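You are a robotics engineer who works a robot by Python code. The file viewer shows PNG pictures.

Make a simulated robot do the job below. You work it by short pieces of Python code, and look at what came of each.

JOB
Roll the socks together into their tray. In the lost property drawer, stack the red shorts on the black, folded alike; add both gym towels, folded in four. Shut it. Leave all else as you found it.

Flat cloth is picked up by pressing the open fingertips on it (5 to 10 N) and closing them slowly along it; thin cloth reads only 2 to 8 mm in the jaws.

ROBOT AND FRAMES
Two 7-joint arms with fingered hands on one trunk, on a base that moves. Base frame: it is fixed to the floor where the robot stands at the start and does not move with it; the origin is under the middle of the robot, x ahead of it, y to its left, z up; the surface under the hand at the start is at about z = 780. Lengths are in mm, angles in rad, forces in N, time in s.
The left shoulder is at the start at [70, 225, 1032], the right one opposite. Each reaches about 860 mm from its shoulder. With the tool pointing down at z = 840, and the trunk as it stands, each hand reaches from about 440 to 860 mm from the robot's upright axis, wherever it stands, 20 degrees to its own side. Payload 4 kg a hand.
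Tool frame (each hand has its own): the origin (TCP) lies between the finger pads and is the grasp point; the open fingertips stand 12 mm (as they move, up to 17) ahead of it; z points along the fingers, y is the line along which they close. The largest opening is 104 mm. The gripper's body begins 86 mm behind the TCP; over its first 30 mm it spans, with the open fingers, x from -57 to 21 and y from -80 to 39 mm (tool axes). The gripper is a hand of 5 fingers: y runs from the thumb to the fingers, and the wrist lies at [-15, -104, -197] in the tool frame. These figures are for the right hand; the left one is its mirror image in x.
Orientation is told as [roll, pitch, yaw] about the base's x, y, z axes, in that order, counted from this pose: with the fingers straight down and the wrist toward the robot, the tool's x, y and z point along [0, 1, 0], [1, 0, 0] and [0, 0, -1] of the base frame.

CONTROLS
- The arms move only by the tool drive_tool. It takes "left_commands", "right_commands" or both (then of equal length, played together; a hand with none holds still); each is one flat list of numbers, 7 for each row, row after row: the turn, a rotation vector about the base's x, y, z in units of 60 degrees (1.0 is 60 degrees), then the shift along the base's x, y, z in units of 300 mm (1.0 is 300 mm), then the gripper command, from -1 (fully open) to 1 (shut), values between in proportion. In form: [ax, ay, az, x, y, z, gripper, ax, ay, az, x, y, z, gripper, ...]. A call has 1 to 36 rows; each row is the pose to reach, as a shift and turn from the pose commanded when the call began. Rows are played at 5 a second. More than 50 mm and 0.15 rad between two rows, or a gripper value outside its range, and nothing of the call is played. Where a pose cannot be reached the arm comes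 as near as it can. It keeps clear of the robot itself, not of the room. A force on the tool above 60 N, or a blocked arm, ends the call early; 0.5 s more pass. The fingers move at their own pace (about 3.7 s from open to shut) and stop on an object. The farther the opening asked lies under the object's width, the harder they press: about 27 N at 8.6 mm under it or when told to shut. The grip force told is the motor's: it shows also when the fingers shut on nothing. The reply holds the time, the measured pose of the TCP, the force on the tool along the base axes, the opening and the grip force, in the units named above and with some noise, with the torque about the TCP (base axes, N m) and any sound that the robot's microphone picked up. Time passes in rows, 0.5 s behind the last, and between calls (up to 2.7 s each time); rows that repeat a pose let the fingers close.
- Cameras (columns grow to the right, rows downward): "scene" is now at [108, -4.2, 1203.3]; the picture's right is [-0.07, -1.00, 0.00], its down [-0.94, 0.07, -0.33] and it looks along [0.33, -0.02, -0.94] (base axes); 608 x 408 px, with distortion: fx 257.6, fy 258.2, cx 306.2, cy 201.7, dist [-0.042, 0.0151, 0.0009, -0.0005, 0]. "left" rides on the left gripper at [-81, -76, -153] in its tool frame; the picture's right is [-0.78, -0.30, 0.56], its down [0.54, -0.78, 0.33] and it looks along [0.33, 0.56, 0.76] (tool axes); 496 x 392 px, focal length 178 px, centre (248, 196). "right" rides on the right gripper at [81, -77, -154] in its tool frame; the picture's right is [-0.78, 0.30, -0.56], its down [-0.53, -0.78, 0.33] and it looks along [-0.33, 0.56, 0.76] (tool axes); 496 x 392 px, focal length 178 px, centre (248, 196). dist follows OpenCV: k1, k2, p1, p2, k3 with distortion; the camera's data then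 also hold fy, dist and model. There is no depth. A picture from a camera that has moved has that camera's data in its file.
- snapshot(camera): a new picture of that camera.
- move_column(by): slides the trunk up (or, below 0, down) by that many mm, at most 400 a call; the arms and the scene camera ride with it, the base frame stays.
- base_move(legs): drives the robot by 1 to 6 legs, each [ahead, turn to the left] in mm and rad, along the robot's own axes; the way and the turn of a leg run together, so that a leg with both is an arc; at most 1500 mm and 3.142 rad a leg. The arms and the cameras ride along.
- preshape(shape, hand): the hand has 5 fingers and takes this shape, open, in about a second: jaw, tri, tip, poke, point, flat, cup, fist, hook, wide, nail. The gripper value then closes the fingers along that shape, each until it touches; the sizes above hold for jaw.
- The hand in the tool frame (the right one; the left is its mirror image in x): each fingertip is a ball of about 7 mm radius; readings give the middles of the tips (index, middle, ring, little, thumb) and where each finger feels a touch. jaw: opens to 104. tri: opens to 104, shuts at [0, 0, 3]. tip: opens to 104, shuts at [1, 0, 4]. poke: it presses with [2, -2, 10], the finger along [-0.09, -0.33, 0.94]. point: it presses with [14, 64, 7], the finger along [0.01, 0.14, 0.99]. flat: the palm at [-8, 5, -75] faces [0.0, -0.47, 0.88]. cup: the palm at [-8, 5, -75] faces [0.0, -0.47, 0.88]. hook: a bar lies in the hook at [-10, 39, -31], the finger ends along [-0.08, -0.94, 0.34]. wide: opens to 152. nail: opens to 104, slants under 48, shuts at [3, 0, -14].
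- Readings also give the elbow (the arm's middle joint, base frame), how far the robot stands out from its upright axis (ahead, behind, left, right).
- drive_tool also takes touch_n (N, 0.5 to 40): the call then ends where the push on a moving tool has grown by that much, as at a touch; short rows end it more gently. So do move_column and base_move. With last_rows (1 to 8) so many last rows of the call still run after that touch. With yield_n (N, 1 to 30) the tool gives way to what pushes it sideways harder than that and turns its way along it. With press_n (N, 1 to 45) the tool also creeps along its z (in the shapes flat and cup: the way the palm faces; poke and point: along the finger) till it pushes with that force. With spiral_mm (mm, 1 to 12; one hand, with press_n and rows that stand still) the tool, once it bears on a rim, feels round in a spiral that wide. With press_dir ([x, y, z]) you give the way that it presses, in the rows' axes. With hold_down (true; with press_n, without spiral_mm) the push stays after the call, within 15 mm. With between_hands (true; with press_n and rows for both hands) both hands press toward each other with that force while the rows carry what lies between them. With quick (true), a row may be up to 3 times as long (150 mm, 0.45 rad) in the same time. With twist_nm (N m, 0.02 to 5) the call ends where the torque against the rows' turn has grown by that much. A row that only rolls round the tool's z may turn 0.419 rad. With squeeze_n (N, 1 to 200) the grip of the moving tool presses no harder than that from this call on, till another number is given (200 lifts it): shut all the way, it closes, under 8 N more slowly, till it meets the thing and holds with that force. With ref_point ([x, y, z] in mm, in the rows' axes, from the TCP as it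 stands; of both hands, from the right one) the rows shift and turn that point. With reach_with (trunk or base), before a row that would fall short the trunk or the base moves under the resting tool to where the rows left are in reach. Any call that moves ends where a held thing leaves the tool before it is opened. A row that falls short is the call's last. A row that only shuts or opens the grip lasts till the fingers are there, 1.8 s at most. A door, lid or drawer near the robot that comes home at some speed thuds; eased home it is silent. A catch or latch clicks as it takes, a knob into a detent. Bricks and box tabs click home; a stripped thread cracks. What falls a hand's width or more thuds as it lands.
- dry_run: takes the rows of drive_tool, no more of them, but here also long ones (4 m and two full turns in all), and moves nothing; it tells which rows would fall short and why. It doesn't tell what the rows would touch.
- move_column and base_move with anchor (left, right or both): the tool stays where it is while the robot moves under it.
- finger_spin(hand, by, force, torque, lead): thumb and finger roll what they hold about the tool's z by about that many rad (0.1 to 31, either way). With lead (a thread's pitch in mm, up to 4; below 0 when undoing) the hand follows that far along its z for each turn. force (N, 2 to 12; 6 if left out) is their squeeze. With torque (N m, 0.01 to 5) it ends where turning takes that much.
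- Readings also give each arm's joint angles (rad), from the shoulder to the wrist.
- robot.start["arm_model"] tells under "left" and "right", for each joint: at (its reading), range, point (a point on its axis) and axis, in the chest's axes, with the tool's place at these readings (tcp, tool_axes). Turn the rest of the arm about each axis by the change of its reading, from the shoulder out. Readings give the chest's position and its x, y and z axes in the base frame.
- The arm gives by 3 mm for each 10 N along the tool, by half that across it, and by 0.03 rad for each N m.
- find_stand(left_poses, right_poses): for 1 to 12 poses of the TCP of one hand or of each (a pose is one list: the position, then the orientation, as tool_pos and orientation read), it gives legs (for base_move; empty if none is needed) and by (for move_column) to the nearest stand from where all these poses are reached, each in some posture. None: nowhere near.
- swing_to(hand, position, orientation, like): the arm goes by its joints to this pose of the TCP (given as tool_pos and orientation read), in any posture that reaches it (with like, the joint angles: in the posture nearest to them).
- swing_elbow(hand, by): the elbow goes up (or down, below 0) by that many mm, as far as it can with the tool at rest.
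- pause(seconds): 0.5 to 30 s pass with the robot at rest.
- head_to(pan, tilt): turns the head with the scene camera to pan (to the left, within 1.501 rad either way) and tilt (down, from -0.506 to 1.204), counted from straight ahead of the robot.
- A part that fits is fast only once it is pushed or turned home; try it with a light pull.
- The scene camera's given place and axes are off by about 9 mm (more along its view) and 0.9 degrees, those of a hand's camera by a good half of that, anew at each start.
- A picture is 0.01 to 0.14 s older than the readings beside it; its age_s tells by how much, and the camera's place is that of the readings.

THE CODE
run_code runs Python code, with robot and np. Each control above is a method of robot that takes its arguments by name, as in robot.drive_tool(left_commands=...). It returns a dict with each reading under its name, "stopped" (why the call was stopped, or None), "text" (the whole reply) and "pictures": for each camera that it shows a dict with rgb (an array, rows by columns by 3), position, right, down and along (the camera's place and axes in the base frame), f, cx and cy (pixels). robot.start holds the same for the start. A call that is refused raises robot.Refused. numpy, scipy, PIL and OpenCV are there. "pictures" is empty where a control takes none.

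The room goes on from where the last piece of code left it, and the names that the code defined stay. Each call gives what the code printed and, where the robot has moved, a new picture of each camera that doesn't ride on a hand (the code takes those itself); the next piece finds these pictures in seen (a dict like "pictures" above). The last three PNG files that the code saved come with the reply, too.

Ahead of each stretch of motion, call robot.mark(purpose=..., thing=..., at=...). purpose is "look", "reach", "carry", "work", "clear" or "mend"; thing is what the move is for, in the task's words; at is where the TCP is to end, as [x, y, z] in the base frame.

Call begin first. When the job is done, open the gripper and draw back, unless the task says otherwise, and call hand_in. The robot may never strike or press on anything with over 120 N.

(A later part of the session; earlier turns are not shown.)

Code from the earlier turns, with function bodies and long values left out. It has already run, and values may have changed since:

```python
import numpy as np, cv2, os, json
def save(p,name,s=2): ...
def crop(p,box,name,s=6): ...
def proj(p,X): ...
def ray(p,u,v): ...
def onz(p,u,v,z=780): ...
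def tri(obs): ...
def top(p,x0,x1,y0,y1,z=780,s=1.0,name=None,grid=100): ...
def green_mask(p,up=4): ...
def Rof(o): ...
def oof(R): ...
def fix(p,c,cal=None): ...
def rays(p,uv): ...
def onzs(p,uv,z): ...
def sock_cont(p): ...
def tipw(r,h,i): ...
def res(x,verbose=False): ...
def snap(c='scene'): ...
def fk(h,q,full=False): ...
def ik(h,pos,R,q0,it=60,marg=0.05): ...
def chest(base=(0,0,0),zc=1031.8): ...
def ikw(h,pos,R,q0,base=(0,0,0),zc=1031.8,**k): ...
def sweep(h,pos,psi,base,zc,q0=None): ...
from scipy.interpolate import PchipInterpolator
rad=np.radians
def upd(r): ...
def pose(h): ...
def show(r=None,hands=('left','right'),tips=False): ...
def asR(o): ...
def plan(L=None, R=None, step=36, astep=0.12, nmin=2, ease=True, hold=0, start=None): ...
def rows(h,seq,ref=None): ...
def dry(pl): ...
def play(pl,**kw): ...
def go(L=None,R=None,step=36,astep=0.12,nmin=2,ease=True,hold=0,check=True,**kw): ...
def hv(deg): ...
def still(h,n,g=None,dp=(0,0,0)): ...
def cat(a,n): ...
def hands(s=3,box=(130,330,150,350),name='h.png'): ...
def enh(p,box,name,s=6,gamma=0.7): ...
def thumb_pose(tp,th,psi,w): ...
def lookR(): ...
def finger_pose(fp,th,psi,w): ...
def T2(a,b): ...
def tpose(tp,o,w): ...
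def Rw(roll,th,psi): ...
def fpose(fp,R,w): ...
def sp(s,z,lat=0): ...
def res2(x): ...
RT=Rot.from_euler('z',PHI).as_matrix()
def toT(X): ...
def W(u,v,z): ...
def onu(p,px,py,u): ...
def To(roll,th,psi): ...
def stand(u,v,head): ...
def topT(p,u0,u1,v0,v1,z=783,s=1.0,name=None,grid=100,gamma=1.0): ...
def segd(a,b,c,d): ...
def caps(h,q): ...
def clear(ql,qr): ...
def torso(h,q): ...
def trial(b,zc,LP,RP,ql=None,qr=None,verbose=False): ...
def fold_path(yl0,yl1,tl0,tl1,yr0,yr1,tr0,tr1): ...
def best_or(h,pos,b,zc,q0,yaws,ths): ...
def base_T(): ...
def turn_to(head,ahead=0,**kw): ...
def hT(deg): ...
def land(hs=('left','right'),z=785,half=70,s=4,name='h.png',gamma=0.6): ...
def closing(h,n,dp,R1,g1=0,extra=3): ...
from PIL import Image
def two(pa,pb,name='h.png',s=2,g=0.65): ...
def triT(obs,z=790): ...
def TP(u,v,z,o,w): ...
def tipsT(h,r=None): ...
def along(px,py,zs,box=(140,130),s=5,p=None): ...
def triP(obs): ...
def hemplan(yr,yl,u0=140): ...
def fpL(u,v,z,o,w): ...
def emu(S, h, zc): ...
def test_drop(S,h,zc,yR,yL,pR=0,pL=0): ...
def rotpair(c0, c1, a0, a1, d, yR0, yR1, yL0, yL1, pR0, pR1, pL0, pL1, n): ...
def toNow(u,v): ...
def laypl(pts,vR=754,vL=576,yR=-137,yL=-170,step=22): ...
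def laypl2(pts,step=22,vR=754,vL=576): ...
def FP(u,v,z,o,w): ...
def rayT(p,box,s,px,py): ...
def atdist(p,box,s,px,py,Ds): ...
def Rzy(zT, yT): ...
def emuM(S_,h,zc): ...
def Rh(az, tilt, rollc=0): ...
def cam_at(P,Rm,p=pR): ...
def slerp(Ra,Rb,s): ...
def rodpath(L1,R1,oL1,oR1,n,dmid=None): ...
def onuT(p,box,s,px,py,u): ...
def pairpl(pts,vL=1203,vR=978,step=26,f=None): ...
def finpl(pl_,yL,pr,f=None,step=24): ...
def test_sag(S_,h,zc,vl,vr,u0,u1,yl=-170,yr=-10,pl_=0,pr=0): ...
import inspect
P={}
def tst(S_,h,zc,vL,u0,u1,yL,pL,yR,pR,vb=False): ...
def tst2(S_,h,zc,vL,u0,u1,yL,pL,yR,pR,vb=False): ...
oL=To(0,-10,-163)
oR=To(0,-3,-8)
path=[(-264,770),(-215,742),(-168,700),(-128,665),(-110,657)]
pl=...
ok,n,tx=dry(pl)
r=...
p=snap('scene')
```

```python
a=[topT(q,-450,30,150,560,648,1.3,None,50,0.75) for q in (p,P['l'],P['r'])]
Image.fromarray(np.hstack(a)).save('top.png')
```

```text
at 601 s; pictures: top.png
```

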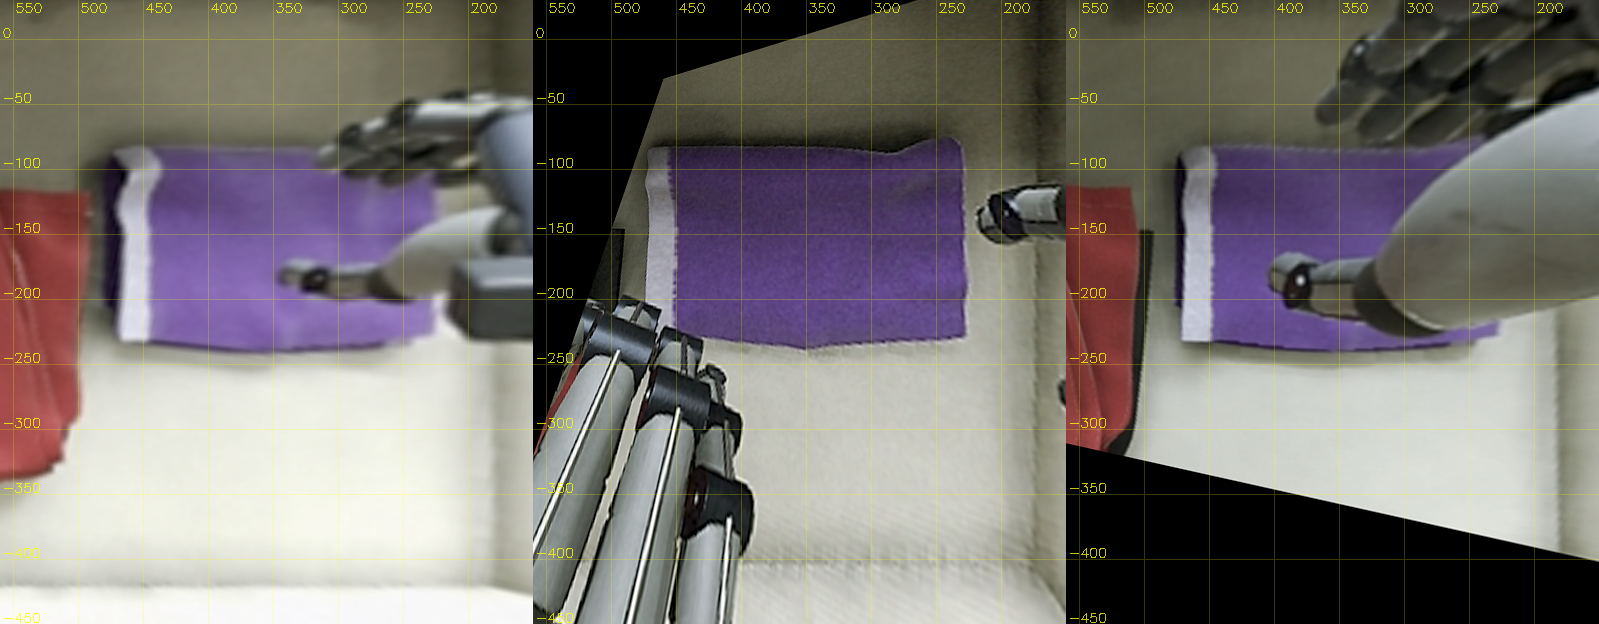

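```python
im=P['r']['rgb'][195:315,175:315].astype(float)/255
a=cv2.resize((255*im**0.6).astype(np.uint8),None,fx=7,fy=7,interpolation=cv2.INTER_CUBIC)
im=p['rgb'][115:205,200:290].astype(float)/255
b=cv2.resize((255*im**0.6).astype(np.uint8),(840,840),interpolation=cv2.INTER_CUBIC)
Image.fromarray(np.hstack([a,b])).save('z.png')
```

```text
at 601 s; pictures: z.png
```

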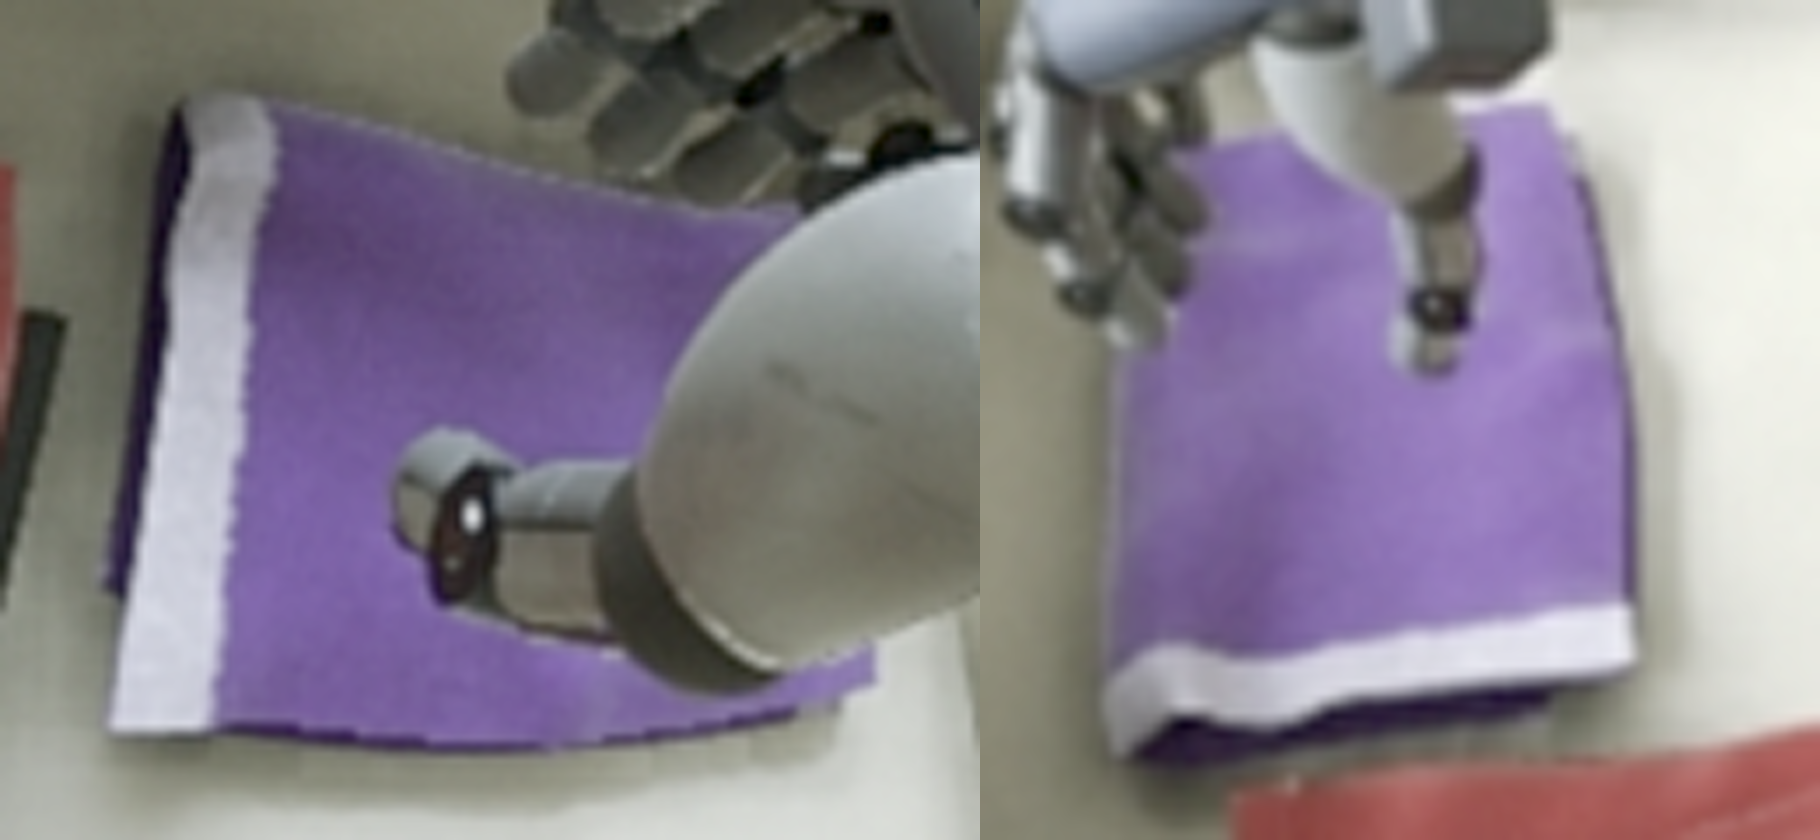

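```python
def relT(a,l,z):
    bu,bv,bh=base_T(); c,s=np.cos(rad(bh)),np.sin(rad(bh))
    return W(bu+a*c-l*s,bv+a*s+l*c,z)
bh=base_T()[2]
robot.mark(purpose='clear',thing='purple gym towel',at=[float(x) for x in relT(420,-170,990)])
pl=plan(L=[(relT(620,270,835),To(0,-8,bh-45),55),(relT(430,330,850),To(0,-5,bh-30),65)],
        R=[(relT(490,50,835),To(0,-3,bh+65),55),(relT(420,-170,850),To(0,-3,bh+40),65)],step=40)
ok,n,tx=dry(pl); print(ok,n,tx if not ok else '')
if ok:
    r=play(pl); show(r)
    r=upd(robot.move_column(by=141))
    robot.mark(purpose='reach',thing='white gym towel',at=[float(x) for x in W(200,1700,990)])
    r=upd(robot.base_move(legs=[[-40,float(rad(-89.5-bh))],[-310,0],[0,float(rad(89.5))]])); print(base_T(),r['stopped']); show(r)
p=snap('scene'); save(p['rgb'],'raw.png',2)
```

```text
True 11 
t 603.9 stopped: None | base [-87.6, 373.0, -1.471] chest z 1020.4
  left [283.2, -22.0, 850.1] [   0.    -5.2 -114.4] F [-0.5, -1.5, 1.2] w 65.8 gf 0.0 elb [471.0, 367.0, 1012.0]
  right [-215.2, -61.7, 850.4] [ -0.1  -2.7 -44.4] F [0.0, 0.7, -0.1] w 62.9 gf 0.1 elb [-594.0, 125.0, 1042.0]
  * left joints allow a turn about the tool's z of [3.316, -2.443]
  * right joints allow a turn about the tool's z of [2.094, -3.665]
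(np.float64(-232.7), np.float64(1381.6), np.float64(-0.8)) None
t 612.9 stopped: None | base [-190.2, 716.4, 0.276] chest z 1158.2
  left [137.8, 1150.5, 991.1] [  0.1  -5.  -14.1] F [0.5, -0.7, 2.3] w 65.8 gf 0.1 elb [-277.0, 1267.0, 1152.0]
  right [265.5, 666.8, 991.2] [-0.2 -2.6 55.9] F [-0.8, 0.1, 0.6] w 62.9 gf 0.1 elb [149.0, 261.0, 1185.0]
at 613 s; pictures: scene, raw.png
```

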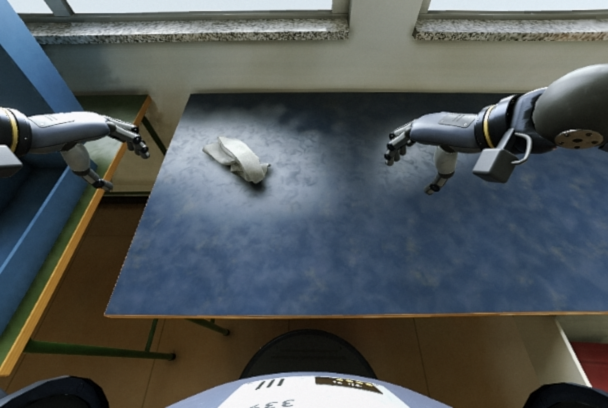

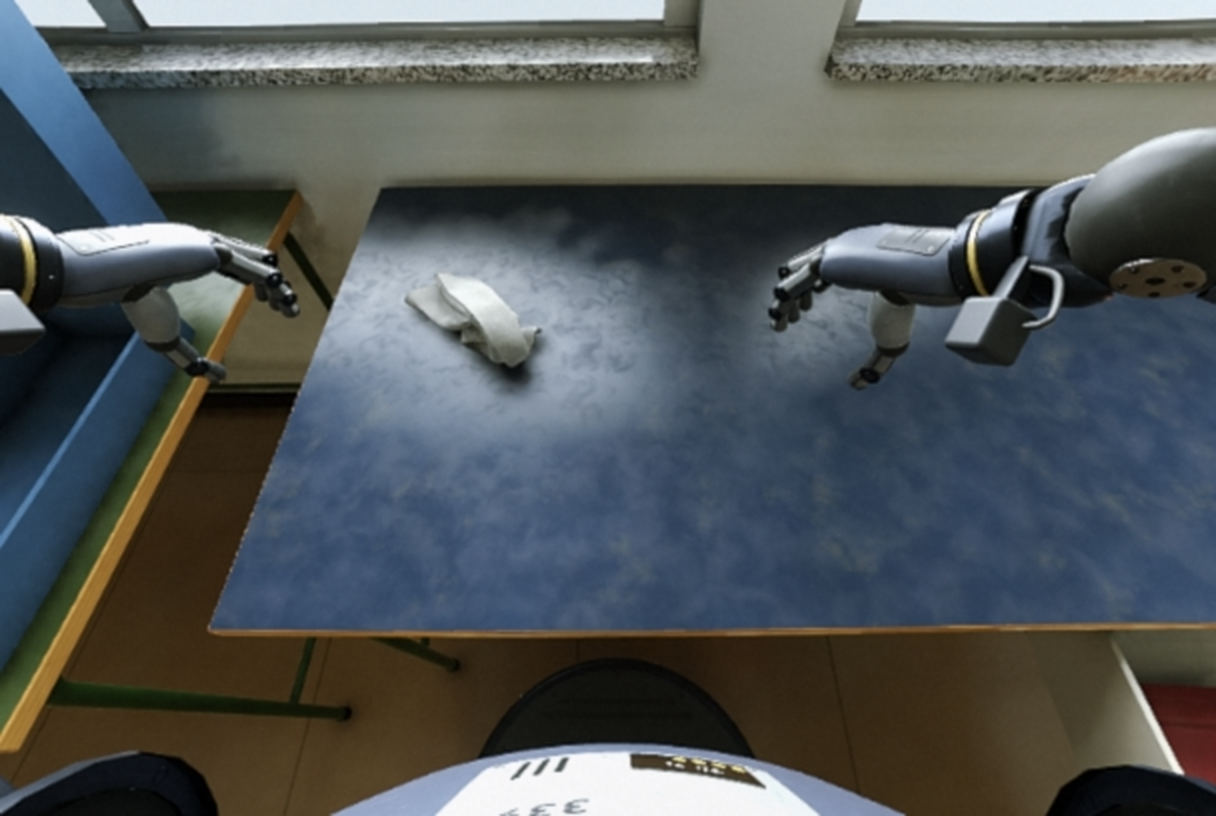

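```python
def avg(c,n=6):
    q=snap(c); acc=q['rgb'].astype(float)
    for i in range(n-1): acc+=snap(c)['rgb']
    q=dict(q); q['rgb']=(acc/n).round().astype(np.uint8); return q
p=avg('scene'); P['l']=avg('left'); P['r']=avg('right')
def crop(q,X,half,s,gam=1.0,stretch=True):
    c=proj(q,np.array(X)[None])[0]; x0=int(c[0]-half); y0=int(c[1]-half)
    pad=cv2.copyMakeBorder(q['rgb'],200,200,200,200,cv2.BORDER_CONSTANT)
    im=pad[y0+200:y0+200+2*half,x0+200:x0+200+2*half].astype(float)
    if stretch:
        lo,hi=np.percentile(im,1),np.percentile(im,99.7); im=np.clip((im-lo)/(hi-lo),0,1)
    else: im=im/255
    im=cv2.resize((255*im**gam).astype(np.uint8),None,fx=s,fy=s,interpolation=cv2.INTER_CUBIC)
    print('crop origin',(x0,y0),'scale',s); return im
X=W(410,1585,800)
Image.fromarray(np.hstack([crop(p,X,45,9),crop(P['r'],X,45,9)])).save('z.png')
save(np.hstack([P['l']['rgb'],P['r']['rgb']]),'h.png',1.6)
```

```text
crop origin (188, 111) scale 9
crop origin (162, 51) scale 9
at 613 s; pictures: z.png, h.png
```

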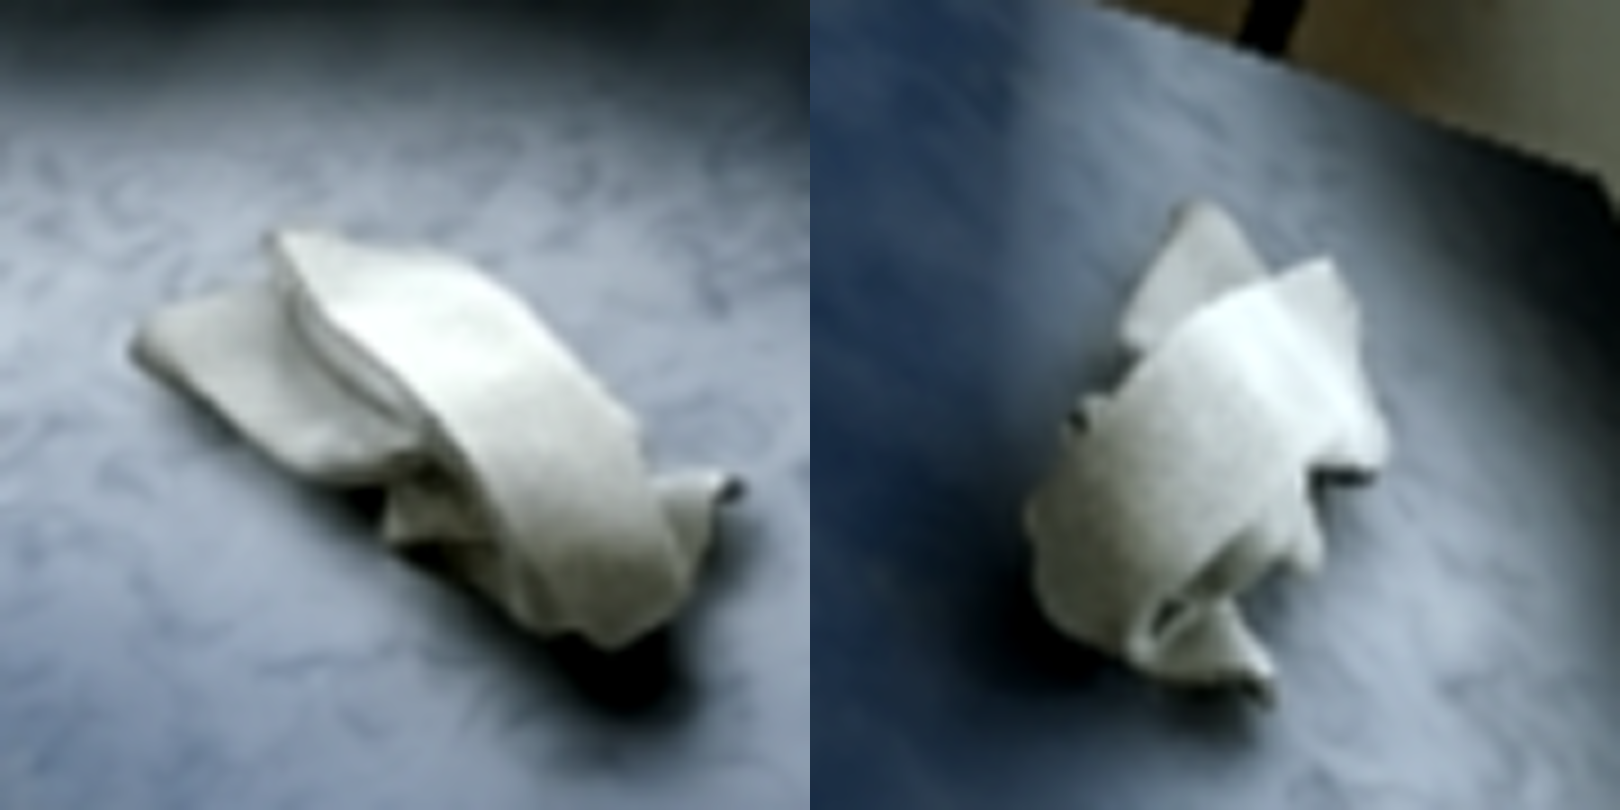

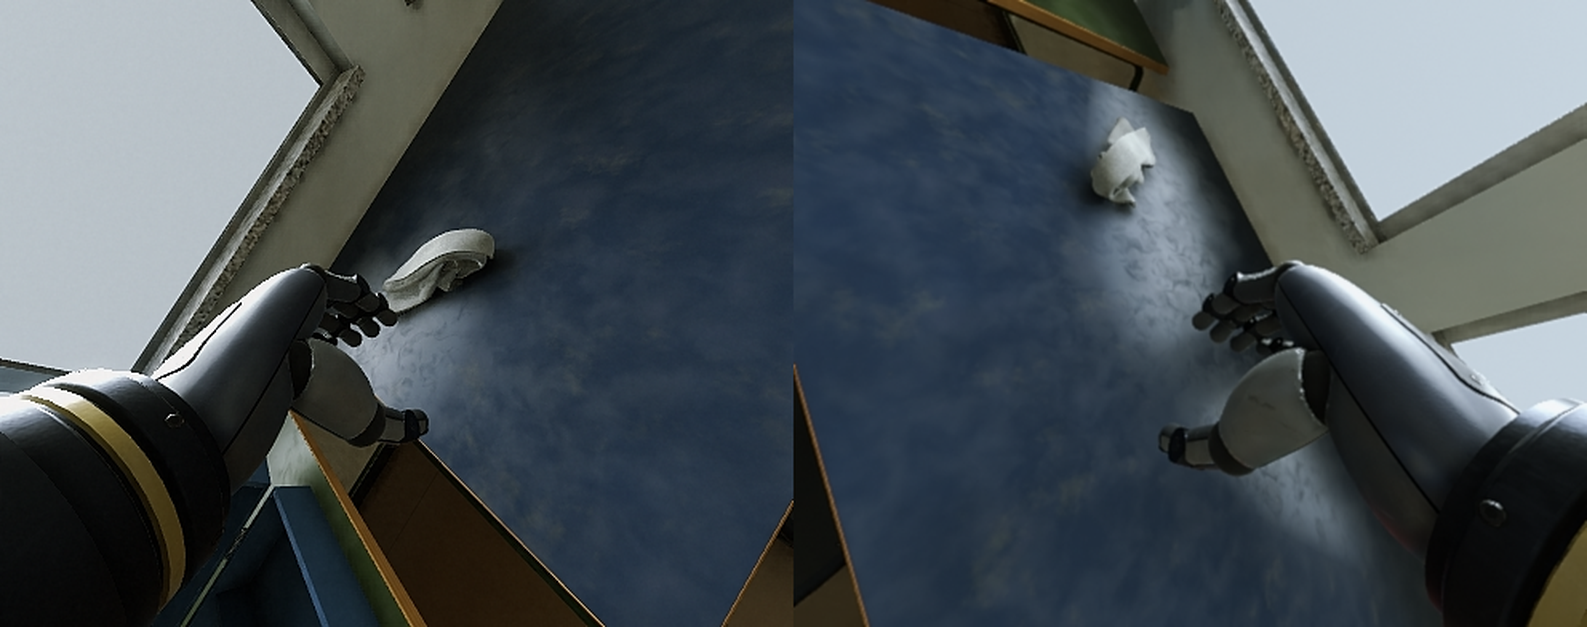

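```python
Image.fromarray(crop(P['l'],X,48,11,0.8)).save('z.png')
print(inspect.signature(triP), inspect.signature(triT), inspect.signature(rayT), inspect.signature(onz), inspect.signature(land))
P0=dict(s=p,l=P['l'],r=P['r'])
```

```text
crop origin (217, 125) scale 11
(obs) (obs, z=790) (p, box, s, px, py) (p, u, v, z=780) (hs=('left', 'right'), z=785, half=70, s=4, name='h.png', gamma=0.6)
at 613 s; pictures: z.png
```

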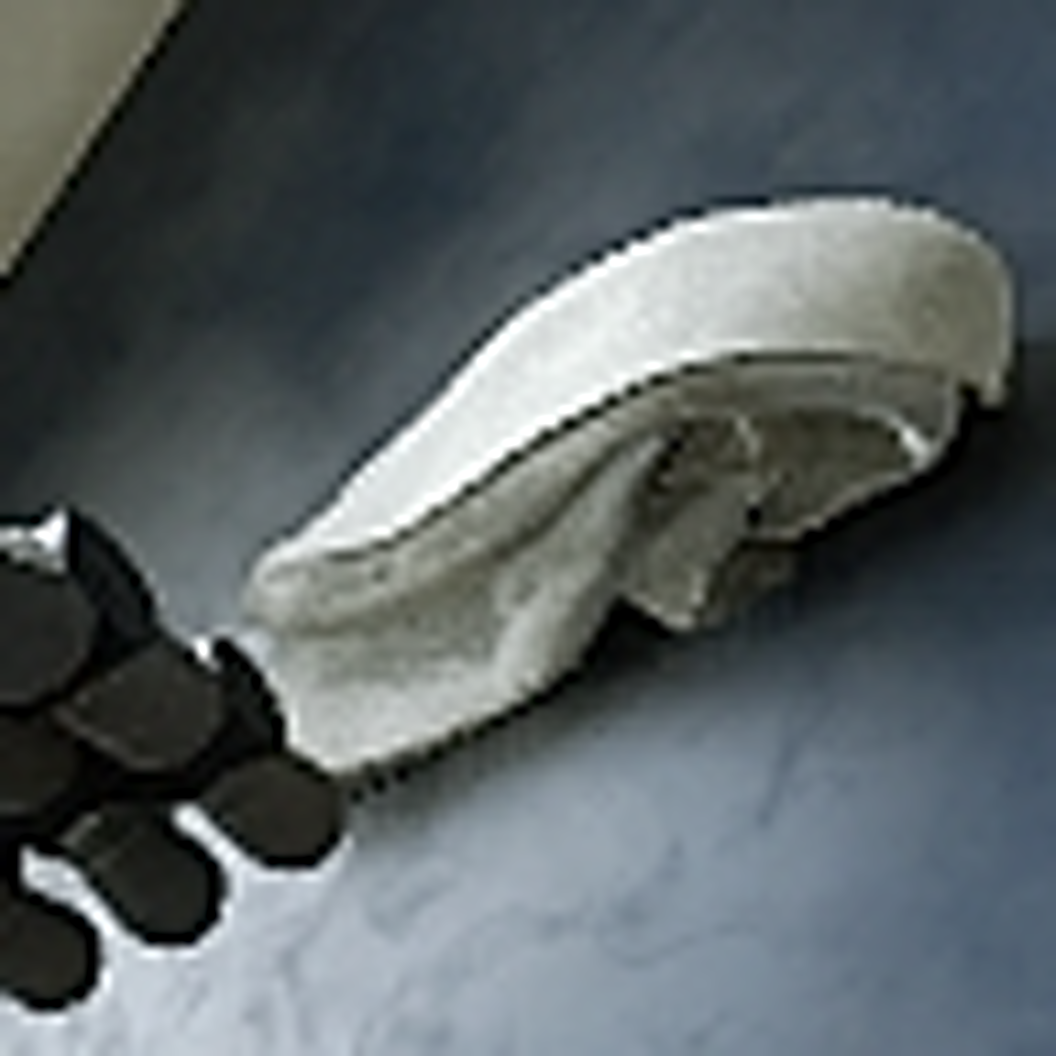

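```python
def T3(s=None,r=None,l=None):
    obs=[]
    if s: obs.append((P0['s'],(188,111),9,s))
    if r: obs.append((P0['r'],(162,51),9,r))
    if l: obs.append((P0['l'],(217,125),11,l))
    return triP(obs)
for n,kw in dict(A=dict(s=(277,232),r=(518,260)),A3=dict(s=(277,232),r=(518,260),l=(290,552)),B=dict(s=(135,350),r=(385,200)),C=dict(s=(735,485),r=(458,690)),D=dict(s=(475,262),r=(575,465)),E=dict(s=(385,535),r=(265,415),l=(690,625)),F=dict(s=(610,648),l=(995,400))).items():
    print(n,T3(**kw))
```

```text
A (array([ 458.9, 1629.8,  828.1]), [2.0, 2.0])
A3 (array([ 448. , 1621.3,  836.3]), [4.9, 2.3, 2.8])
B (array([ 443.1, 1681.8,  796.9]), [0.6, 0.6])
C (array([ 377.6, 1482.7,  800.3]), [1.4, 1.4])
D (array([ 471.6, 1574.8,  801.3]), [2.9, 2.9])
E (array([ 362.9, 1588. ,  792.3]), [3.8, 2.7, 1.1])
F (array([ 321.6, 1516. ,  794.4]), [0.6, 0.6])
at 613 s; pictures: none, as the robot has not moved
```

```python
def dense(pts,n=200):
    pts=np.array(pts,float); t=np.r_[0,np.cumsum(np.linalg.norm(np.diff(pts,axis=0),axis=1))]
    return PchipInterpolator(t,pts)(np.linspace(0,t[-1],n))
es=[(277,232),(300,280),(335,325),(380,365),(430,410),(475,465),(500,520),(540,590),(575,625)]
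el=dense([(270,556),(290,552),(350,555),(410,530),(470,480),(540,430),(610,395),(680,365),(760,355),(850,360),(930,370),(985,385)],120)
for s in es:
    best=min(((T3(s=s,l=tuple(l)),l) for l in el),key=lambda x:x[0][1][0]); print(s,best[1].round(),best[0])
q=P0['s']
for nm,(x,y) in dict(tab_near=(8,372),tab_far=(149,96),box_fr=(69,167),box_near=(0,270)).items():
    print(nm,[toT(onz(q,x,y,z)).round() for z in (760,850)])
topT(q,-200,800,1400,2300,780,0.9,'top.png',100,0.8)
```

```text
(277, 232) [270. 556.] (array([ 446.2, 1623.4,  841.2]), [1.0, 1.0])
(300, 280) [328. 554.] (array([ 433.4, 1615.9,  835.1]), [0.2, 0.2])
(335, 325) [408. 531.] (array([ 416. , 1602.7,  833.1]), [0.2, 0.2])
(380, 365) [520. 443.] (array([ 381.6, 1579. ,  851. ]), [0.0, 0.0])
(430, 410) [623. 389.] (array([ 361.8, 1561.1,  853.2]), [0.1, 0.1])
(475, 465) [728. 357.] (array([ 344.4, 1546.8,  849.7]), [0.0, 0.0])
(500, 520) [812. 357.] (array([ 330.3, 1539.3,  843.2]), [0.3, 0.3])
(540, 590) [922. 369.] (array([ 316.3, 1529.2,  829. ]), [0.1, 0.1])
(575, 625) [966. 379.] (array([ 316.2, 1522.1,  813.8]), [0.2, 0.2])
tab_near [array([ -96., 1951.,  760.]), array([ -95., 1862.,  850.])]
tab_far [array([ 757., 1966.,  760.]), array([ 625., 1874.,  850.])]
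box_fr [array([ 414., 2094.,  760.]), array([ 335., 1983.,  850.])]
box_near [array([ 100., 2097.,  760.]), array([  70., 1985.,  850.])]
at 613 s; pictures: top.png
```

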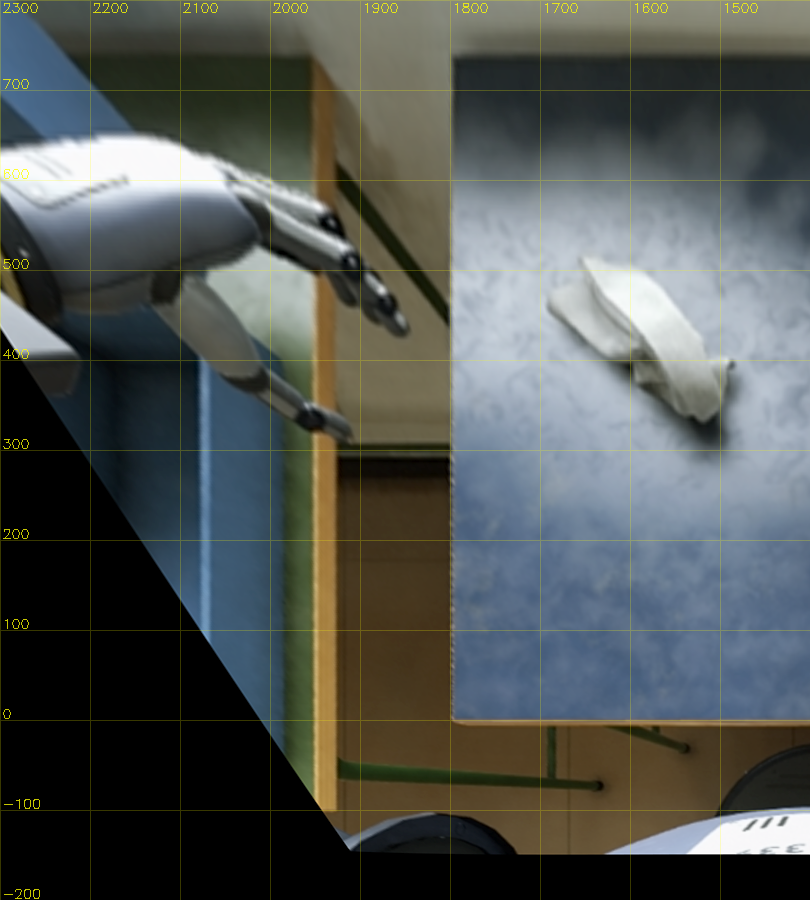

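```python
oA=To(0,-50,-48)
A=np.array([446,1622,837.]); zt=(RT.T@oA[:,2]) if RT.shape==(3,3) else None
print(zt, RT.T@oA[:,1], RT.T@oA[:,0])
pre=A-65*zt+np.array([-8,-6,0])
robot.mark(purpose='reach',thing='white gym towel',at=[float(x) for x in W(*A)])
pl=plan(L=[(W(330,1690,935),To(0,-32,-42),45),(W(*pre),oA,32)],step=34)
ok,n,tx=dry(pl); print(pre,ok,n,tx if not ok else '')
if ok:
    r=play(pl); show(r,('left',)); print(toT(np.array(r['left_elbow']))); print(tipsT('left'))
    P['l']=avg('left',4); p=avg('scene',4)
    Image.fromarray(np.hstack([crop(P['l'],W(*A),70,6,0.8),crop(p,W(*A),42,10,0.9)])).save('z.png')
```

```text
[ 0.51258378 -0.56928196 -0.64278761] [ 0.43010886 -0.47768429  0.76604444] [0.74314483 0.66913061 0.        ]
[ 404.68205412 1653.00332766  878.78119463] True 9 
t 615.7 stopped: None | base [-190.3, 716.4, 0.276] chest z 1158.6
  left [342.8, 1158.0, 878.4] [ -0.1 -49.8 -31.4] F [-1.6, -0.3, 1.5] w 31.6 gf 0.0 elb [-135.0, 1232.0, 990.0]
  * left joints allow a turn about the tool's z of [1.92, -1.047]
[ -32.33911147 1859.92383657  990.        ]
[[412.5, 1634.9, 893.2], [424.7, 1646.7, 893.6], [435.6, 1659.1, 895.9], [441.0, 1674.7, 905.8], [395.6, 1662.7, 858.8]]
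crop origin (196, 171) scale 6
crop origin (177, 95) scale 10
at 616 s; pictures: scene, z.png
```

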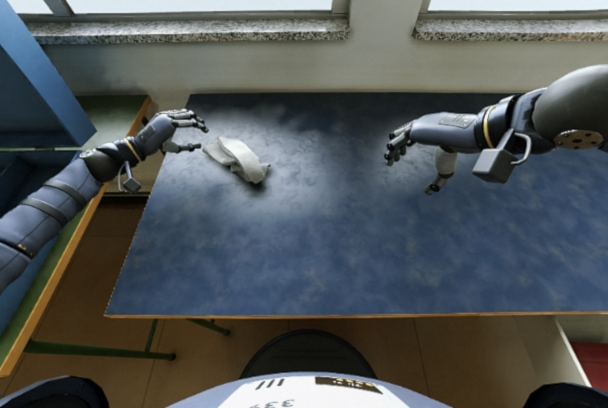

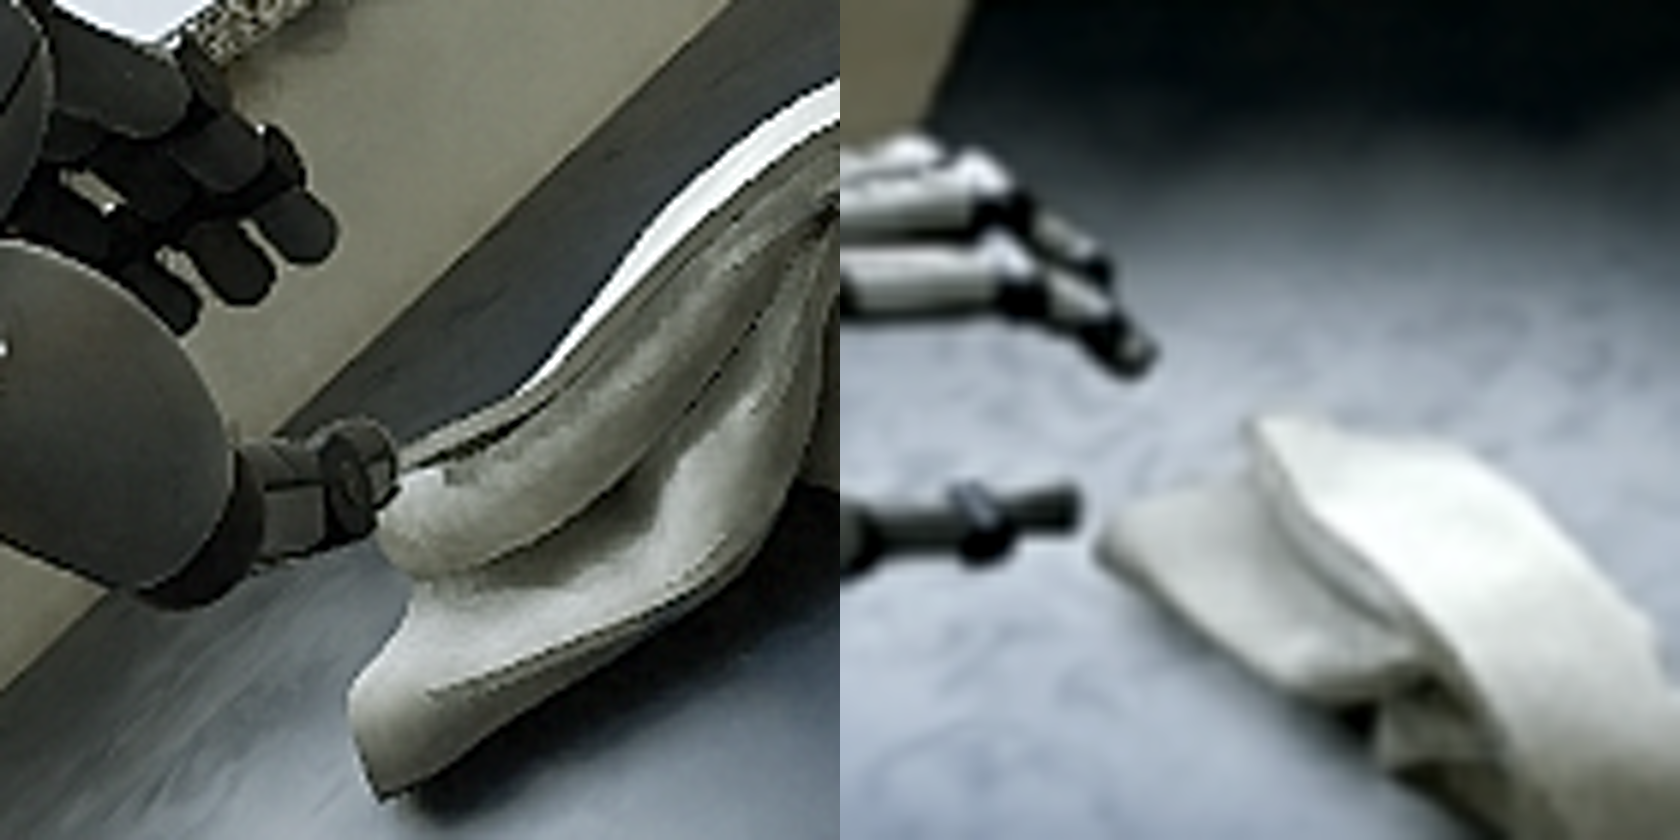

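```python
def overlay(q,X,half,s,pts,gam=0.8,rad_mm=7):
    im=crop(q,X,half,s,gam).copy(); c=proj(q,np.array(X)[None])[0]; x0=int(c[0]-half); y0=int(c[1]-half)
    for t in pts:
        Xw=W(*t); uv=proj(q,Xw[None])[0]; d=np.dot(Xw-np.array(q['position']),q['along']); rr=rad_mm*q['f']/d*s
        cv2.circle(im,(int((uv[0]-x0+0.5)*s),int((uv[1]-y0+0.5)*s)),int(rr),(255,0,0),1)
    return im
tp=tipsT('left')
Image.fromarray(np.hstack([overlay(P['l'],W(*A),50,9,tp,0.6),overlay(p,W(*A),30,15,tp,0.8)])).save('z.png')
P1=dict(s=p,l=P['l'])
```

```text
crop origin (216, 191) scale 9
crop origin (189, 107) scale 15
at 616 s; pictures: z.png
```

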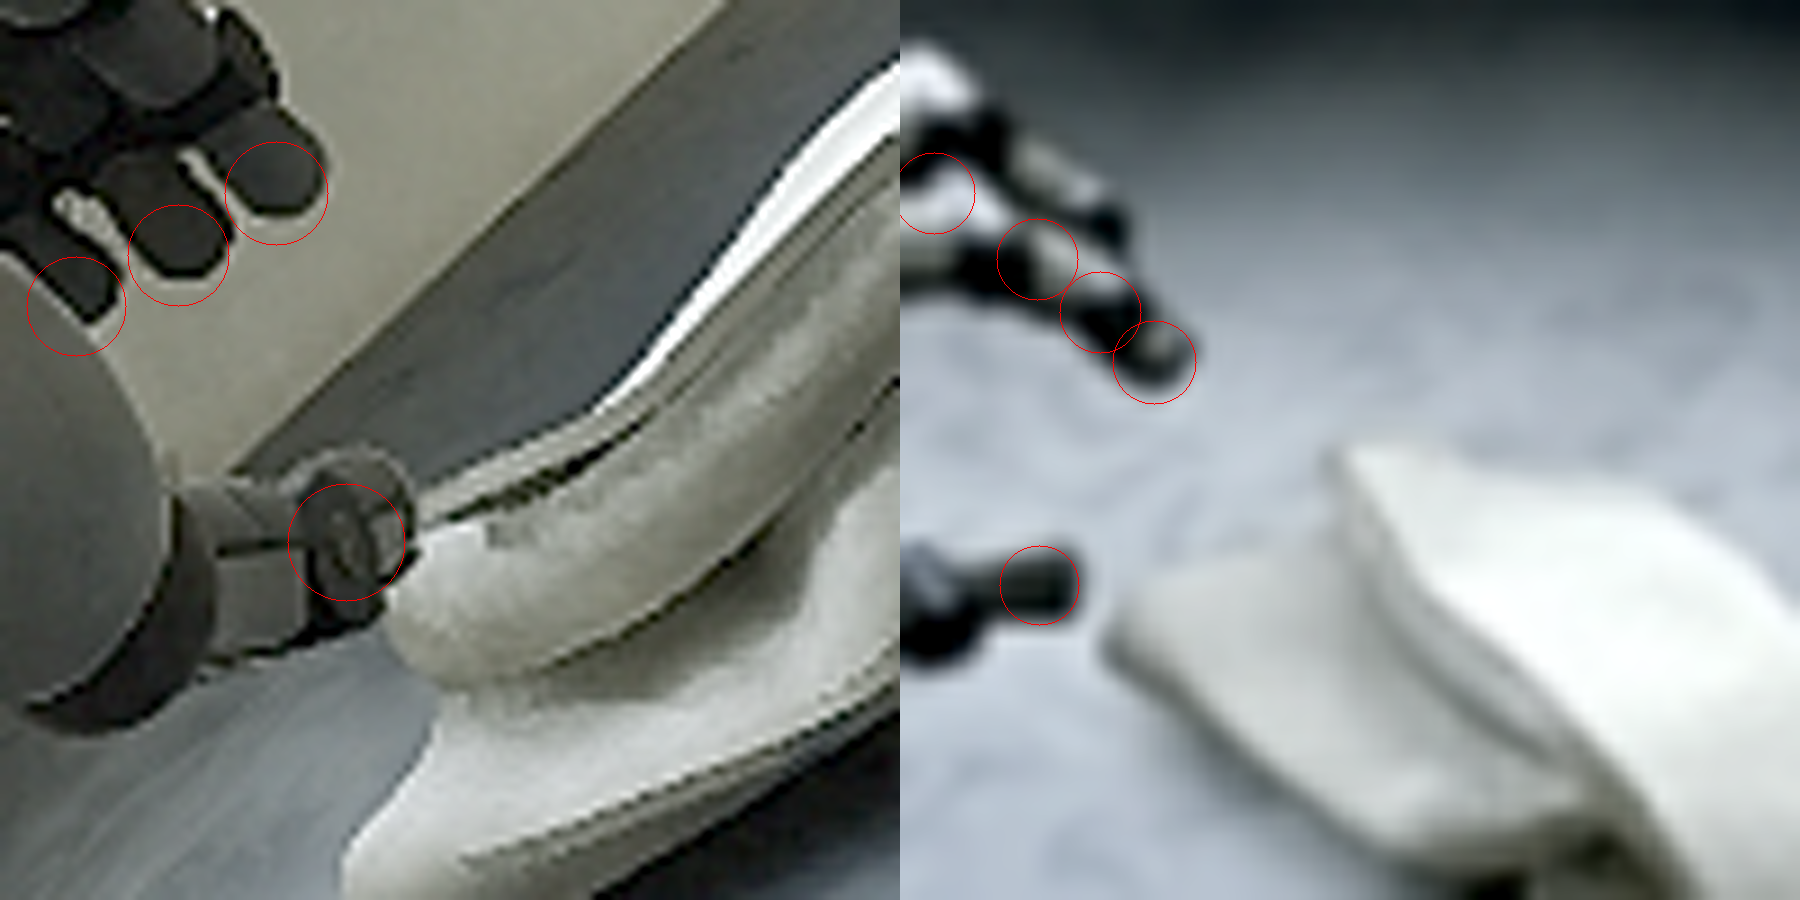

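```python
def T1(s,l): return triP([(P1['s'],(189,107),15,(s[0]-3,s[1]+8)),(P1['l'],(216,191),9,(l[0]-3,l[1]+27))])
top_l=dense([(330,530),(415,495),(500,455),(590,412),(680,350),(780,250),(890,135)],200)
for s in [(440,448),(470,500),(515,580),(600,655),(690,745)]:
    best=min(((T1(s,tuple(l)),l) for l in top_l),key=lambda x:x[0][1][0]); print(s,best[1].round(),best[0])
# ridge outer
rid_l=dense([(385,610),(470,610),(560,575),(680,490),(800,370)],200)
for s in [(428,520),(455,580),(520,655),(600,720)]:
    best=min(((T1(s,tuple(l)),l) for l in rid_l),key=lambda x:x[0][1][0]); print('ridge',s,best[1].round(),best[0])
print('A with right cam',triP([(P1['s'],(189,107),15,(437,456)),(P0['r'],(162,51),9,(518,260))]))
print(toT(np.array(P1['l']['position'])))
```

```text
(440, 448) [414. 495.] (array([ 456.8, 1630.1,  831.1]), [0.1, 0.1])
(470, 500) [493. 458.] (array([ 442.3, 1621.7,  831.5]), [0.0, 0.0])
(515, 580) [621. 393.] (array([ 420. , 1609. ,  832.9]), [0.0, 0.0])
(600, 655) [796. 234.] (array([ 392.7, 1586.8,  841.5]), [0.0, 0.0])
(690, 745) [890. 135.] (array([ 377.9, 1570.7,  842. ]), [5.6, 5.6])
ridge (428, 520) [453. 610.] (array([ 455.7, 1637.1,  813.9]), [0.0, 0.0])
ridge (455, 580) [539. 586.] (array([ 440.4, 1629.4,  813. ]), [0.0, 0.0])
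ridge (520, 655) [687. 484.] (array([ 416. , 1611.4,  817.9]), [0.0, 0.0])
ridge (600, 720) [800. 370.] (array([ 398.7, 1593.6,  822.3]), [2.6, 2.6])
A with right cam (array([ 460.8, 1632.5,  825.5]), [1.3, 1.3])
[ 219.78811592 1725.11187857  922.49402844]
at 616 s; pictures: none, as the robot has not moved
```

```python
oA=To(0,-50,-52); E0=np.array([441.5,1621.0]); nin=np.array([0.51,-0.86])
def th(d,z,w=32,e=0): 
    q=E0+d*nin+e*np.array([0.86,0.51]); return TP(q[0],q[1],z,oA,w)
pl=plan(L=[th(-13,840),th(-10,829),th(-9,818)],step=10)
ok,n,tx=dry(pl); print(ok,n,tx if not ok else '')
def lookA(X=None,hl=50,hs=30,ov=False):
    global p
    X=W(*A) if X is None else X
    P['l']=avg('left',4); p=avg('scene',4); tp=tipsT('left') if ov else []
    Image.fromarray(np.hstack([overlay(P['l'],X,hl,450//hl,tp,0.6),overlay(p,X,hs,450//hs,tp,0.8)])).save('z.png')
if ok:
    r=play(pl); show(r,('left',)); print(toT(np.array(r['left_elbow']))); print(tipsT('left')); lookA()
```

```text
True 10 
t 618.3 stopped: None | base [-190.2, 716.4, 0.276] chest z 1158.4
  left [392.0, 1137.2, 838.1] [  0.  -50.1 -35.3] F [1.1, 0.0, 1.2] w 31.3 gf 0.1 elb [-66.0, 1179.0, 948.0]
  * left joints allow a turn about the tool's z of [0.698, -1.222]
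[  18.62259619 1789.40501388  948.        ]
[[452.5, 1600.4, 852.9], [465.4, 1611.4, 853.4], [477.1, 1623.1, 855.7], [483.5, 1638.3, 865.5], [437.6, 1629.1, 818.4]]
crop origin (194, 183) scale 9
crop origin (189, 107) scale 15
at 618 s; pictures: scene, z.png
```

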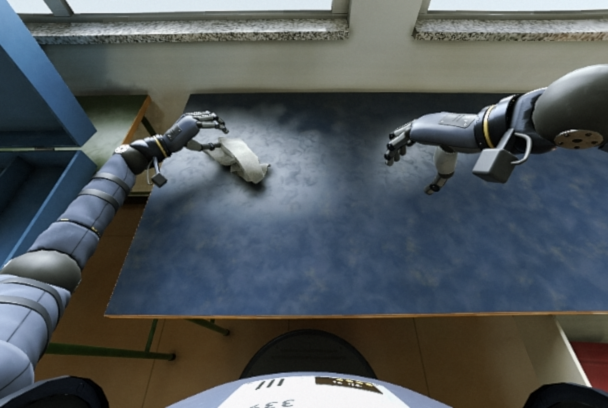

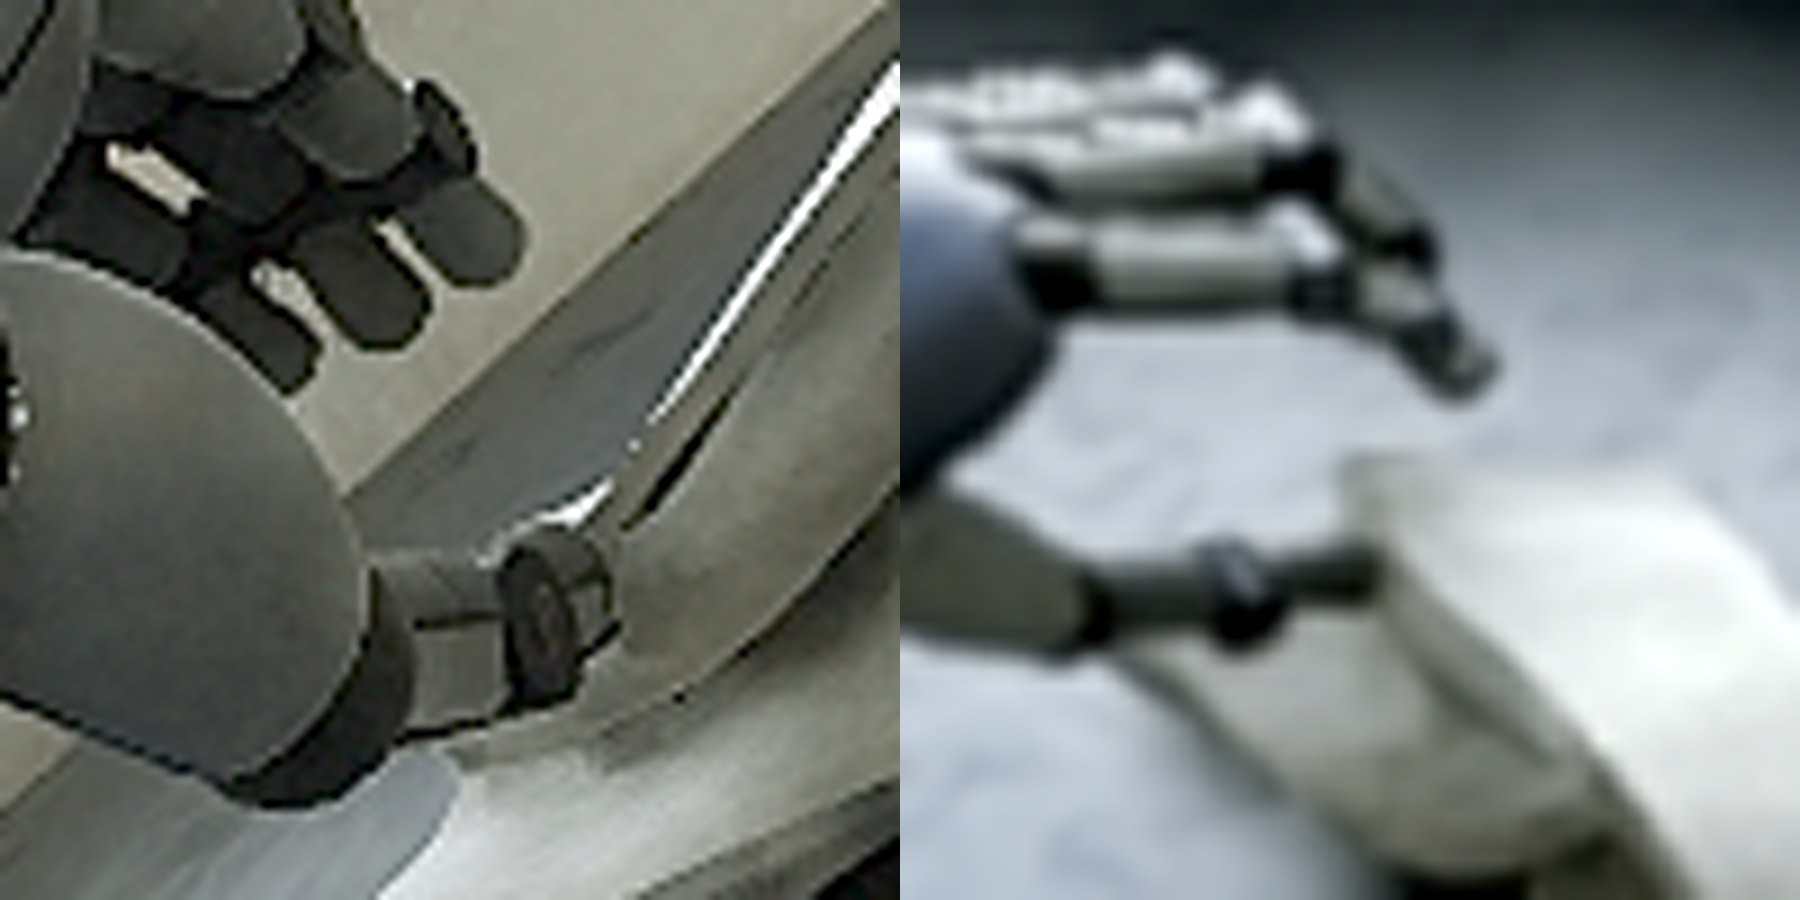

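```python
pl=plan(L=[th(-7,813),th(0,811),th(10,813)],step=7)
r=play(pl); show(r,('left',)); print(tipsT('left')); lookA()
```

```text
t 620.3 stopped: None | base [-190.2, 716.4, 0.276] chest z 1158.4
  left [405.1, 1124.9, 832.2] [  0.  -50.1 -35.3] F [-1.1, 0.0, 2.1] w 31.3 gf 0.1 elb [-53.0, 1170.0, 945.0]
  * left joints allow a turn about the tool's z of [0.698, -1.222]
[[461.5, 1584.9, 847.0], [474.4, 1595.9, 847.5], [486.1, 1607.5, 849.8], [492.5, 1622.8, 859.6], [446.6, 1613.6, 812.5]]
crop origin (185, 187) scale 9
crop origin (189, 107) scale 15
at 620 s; pictures: scene, z.png
```

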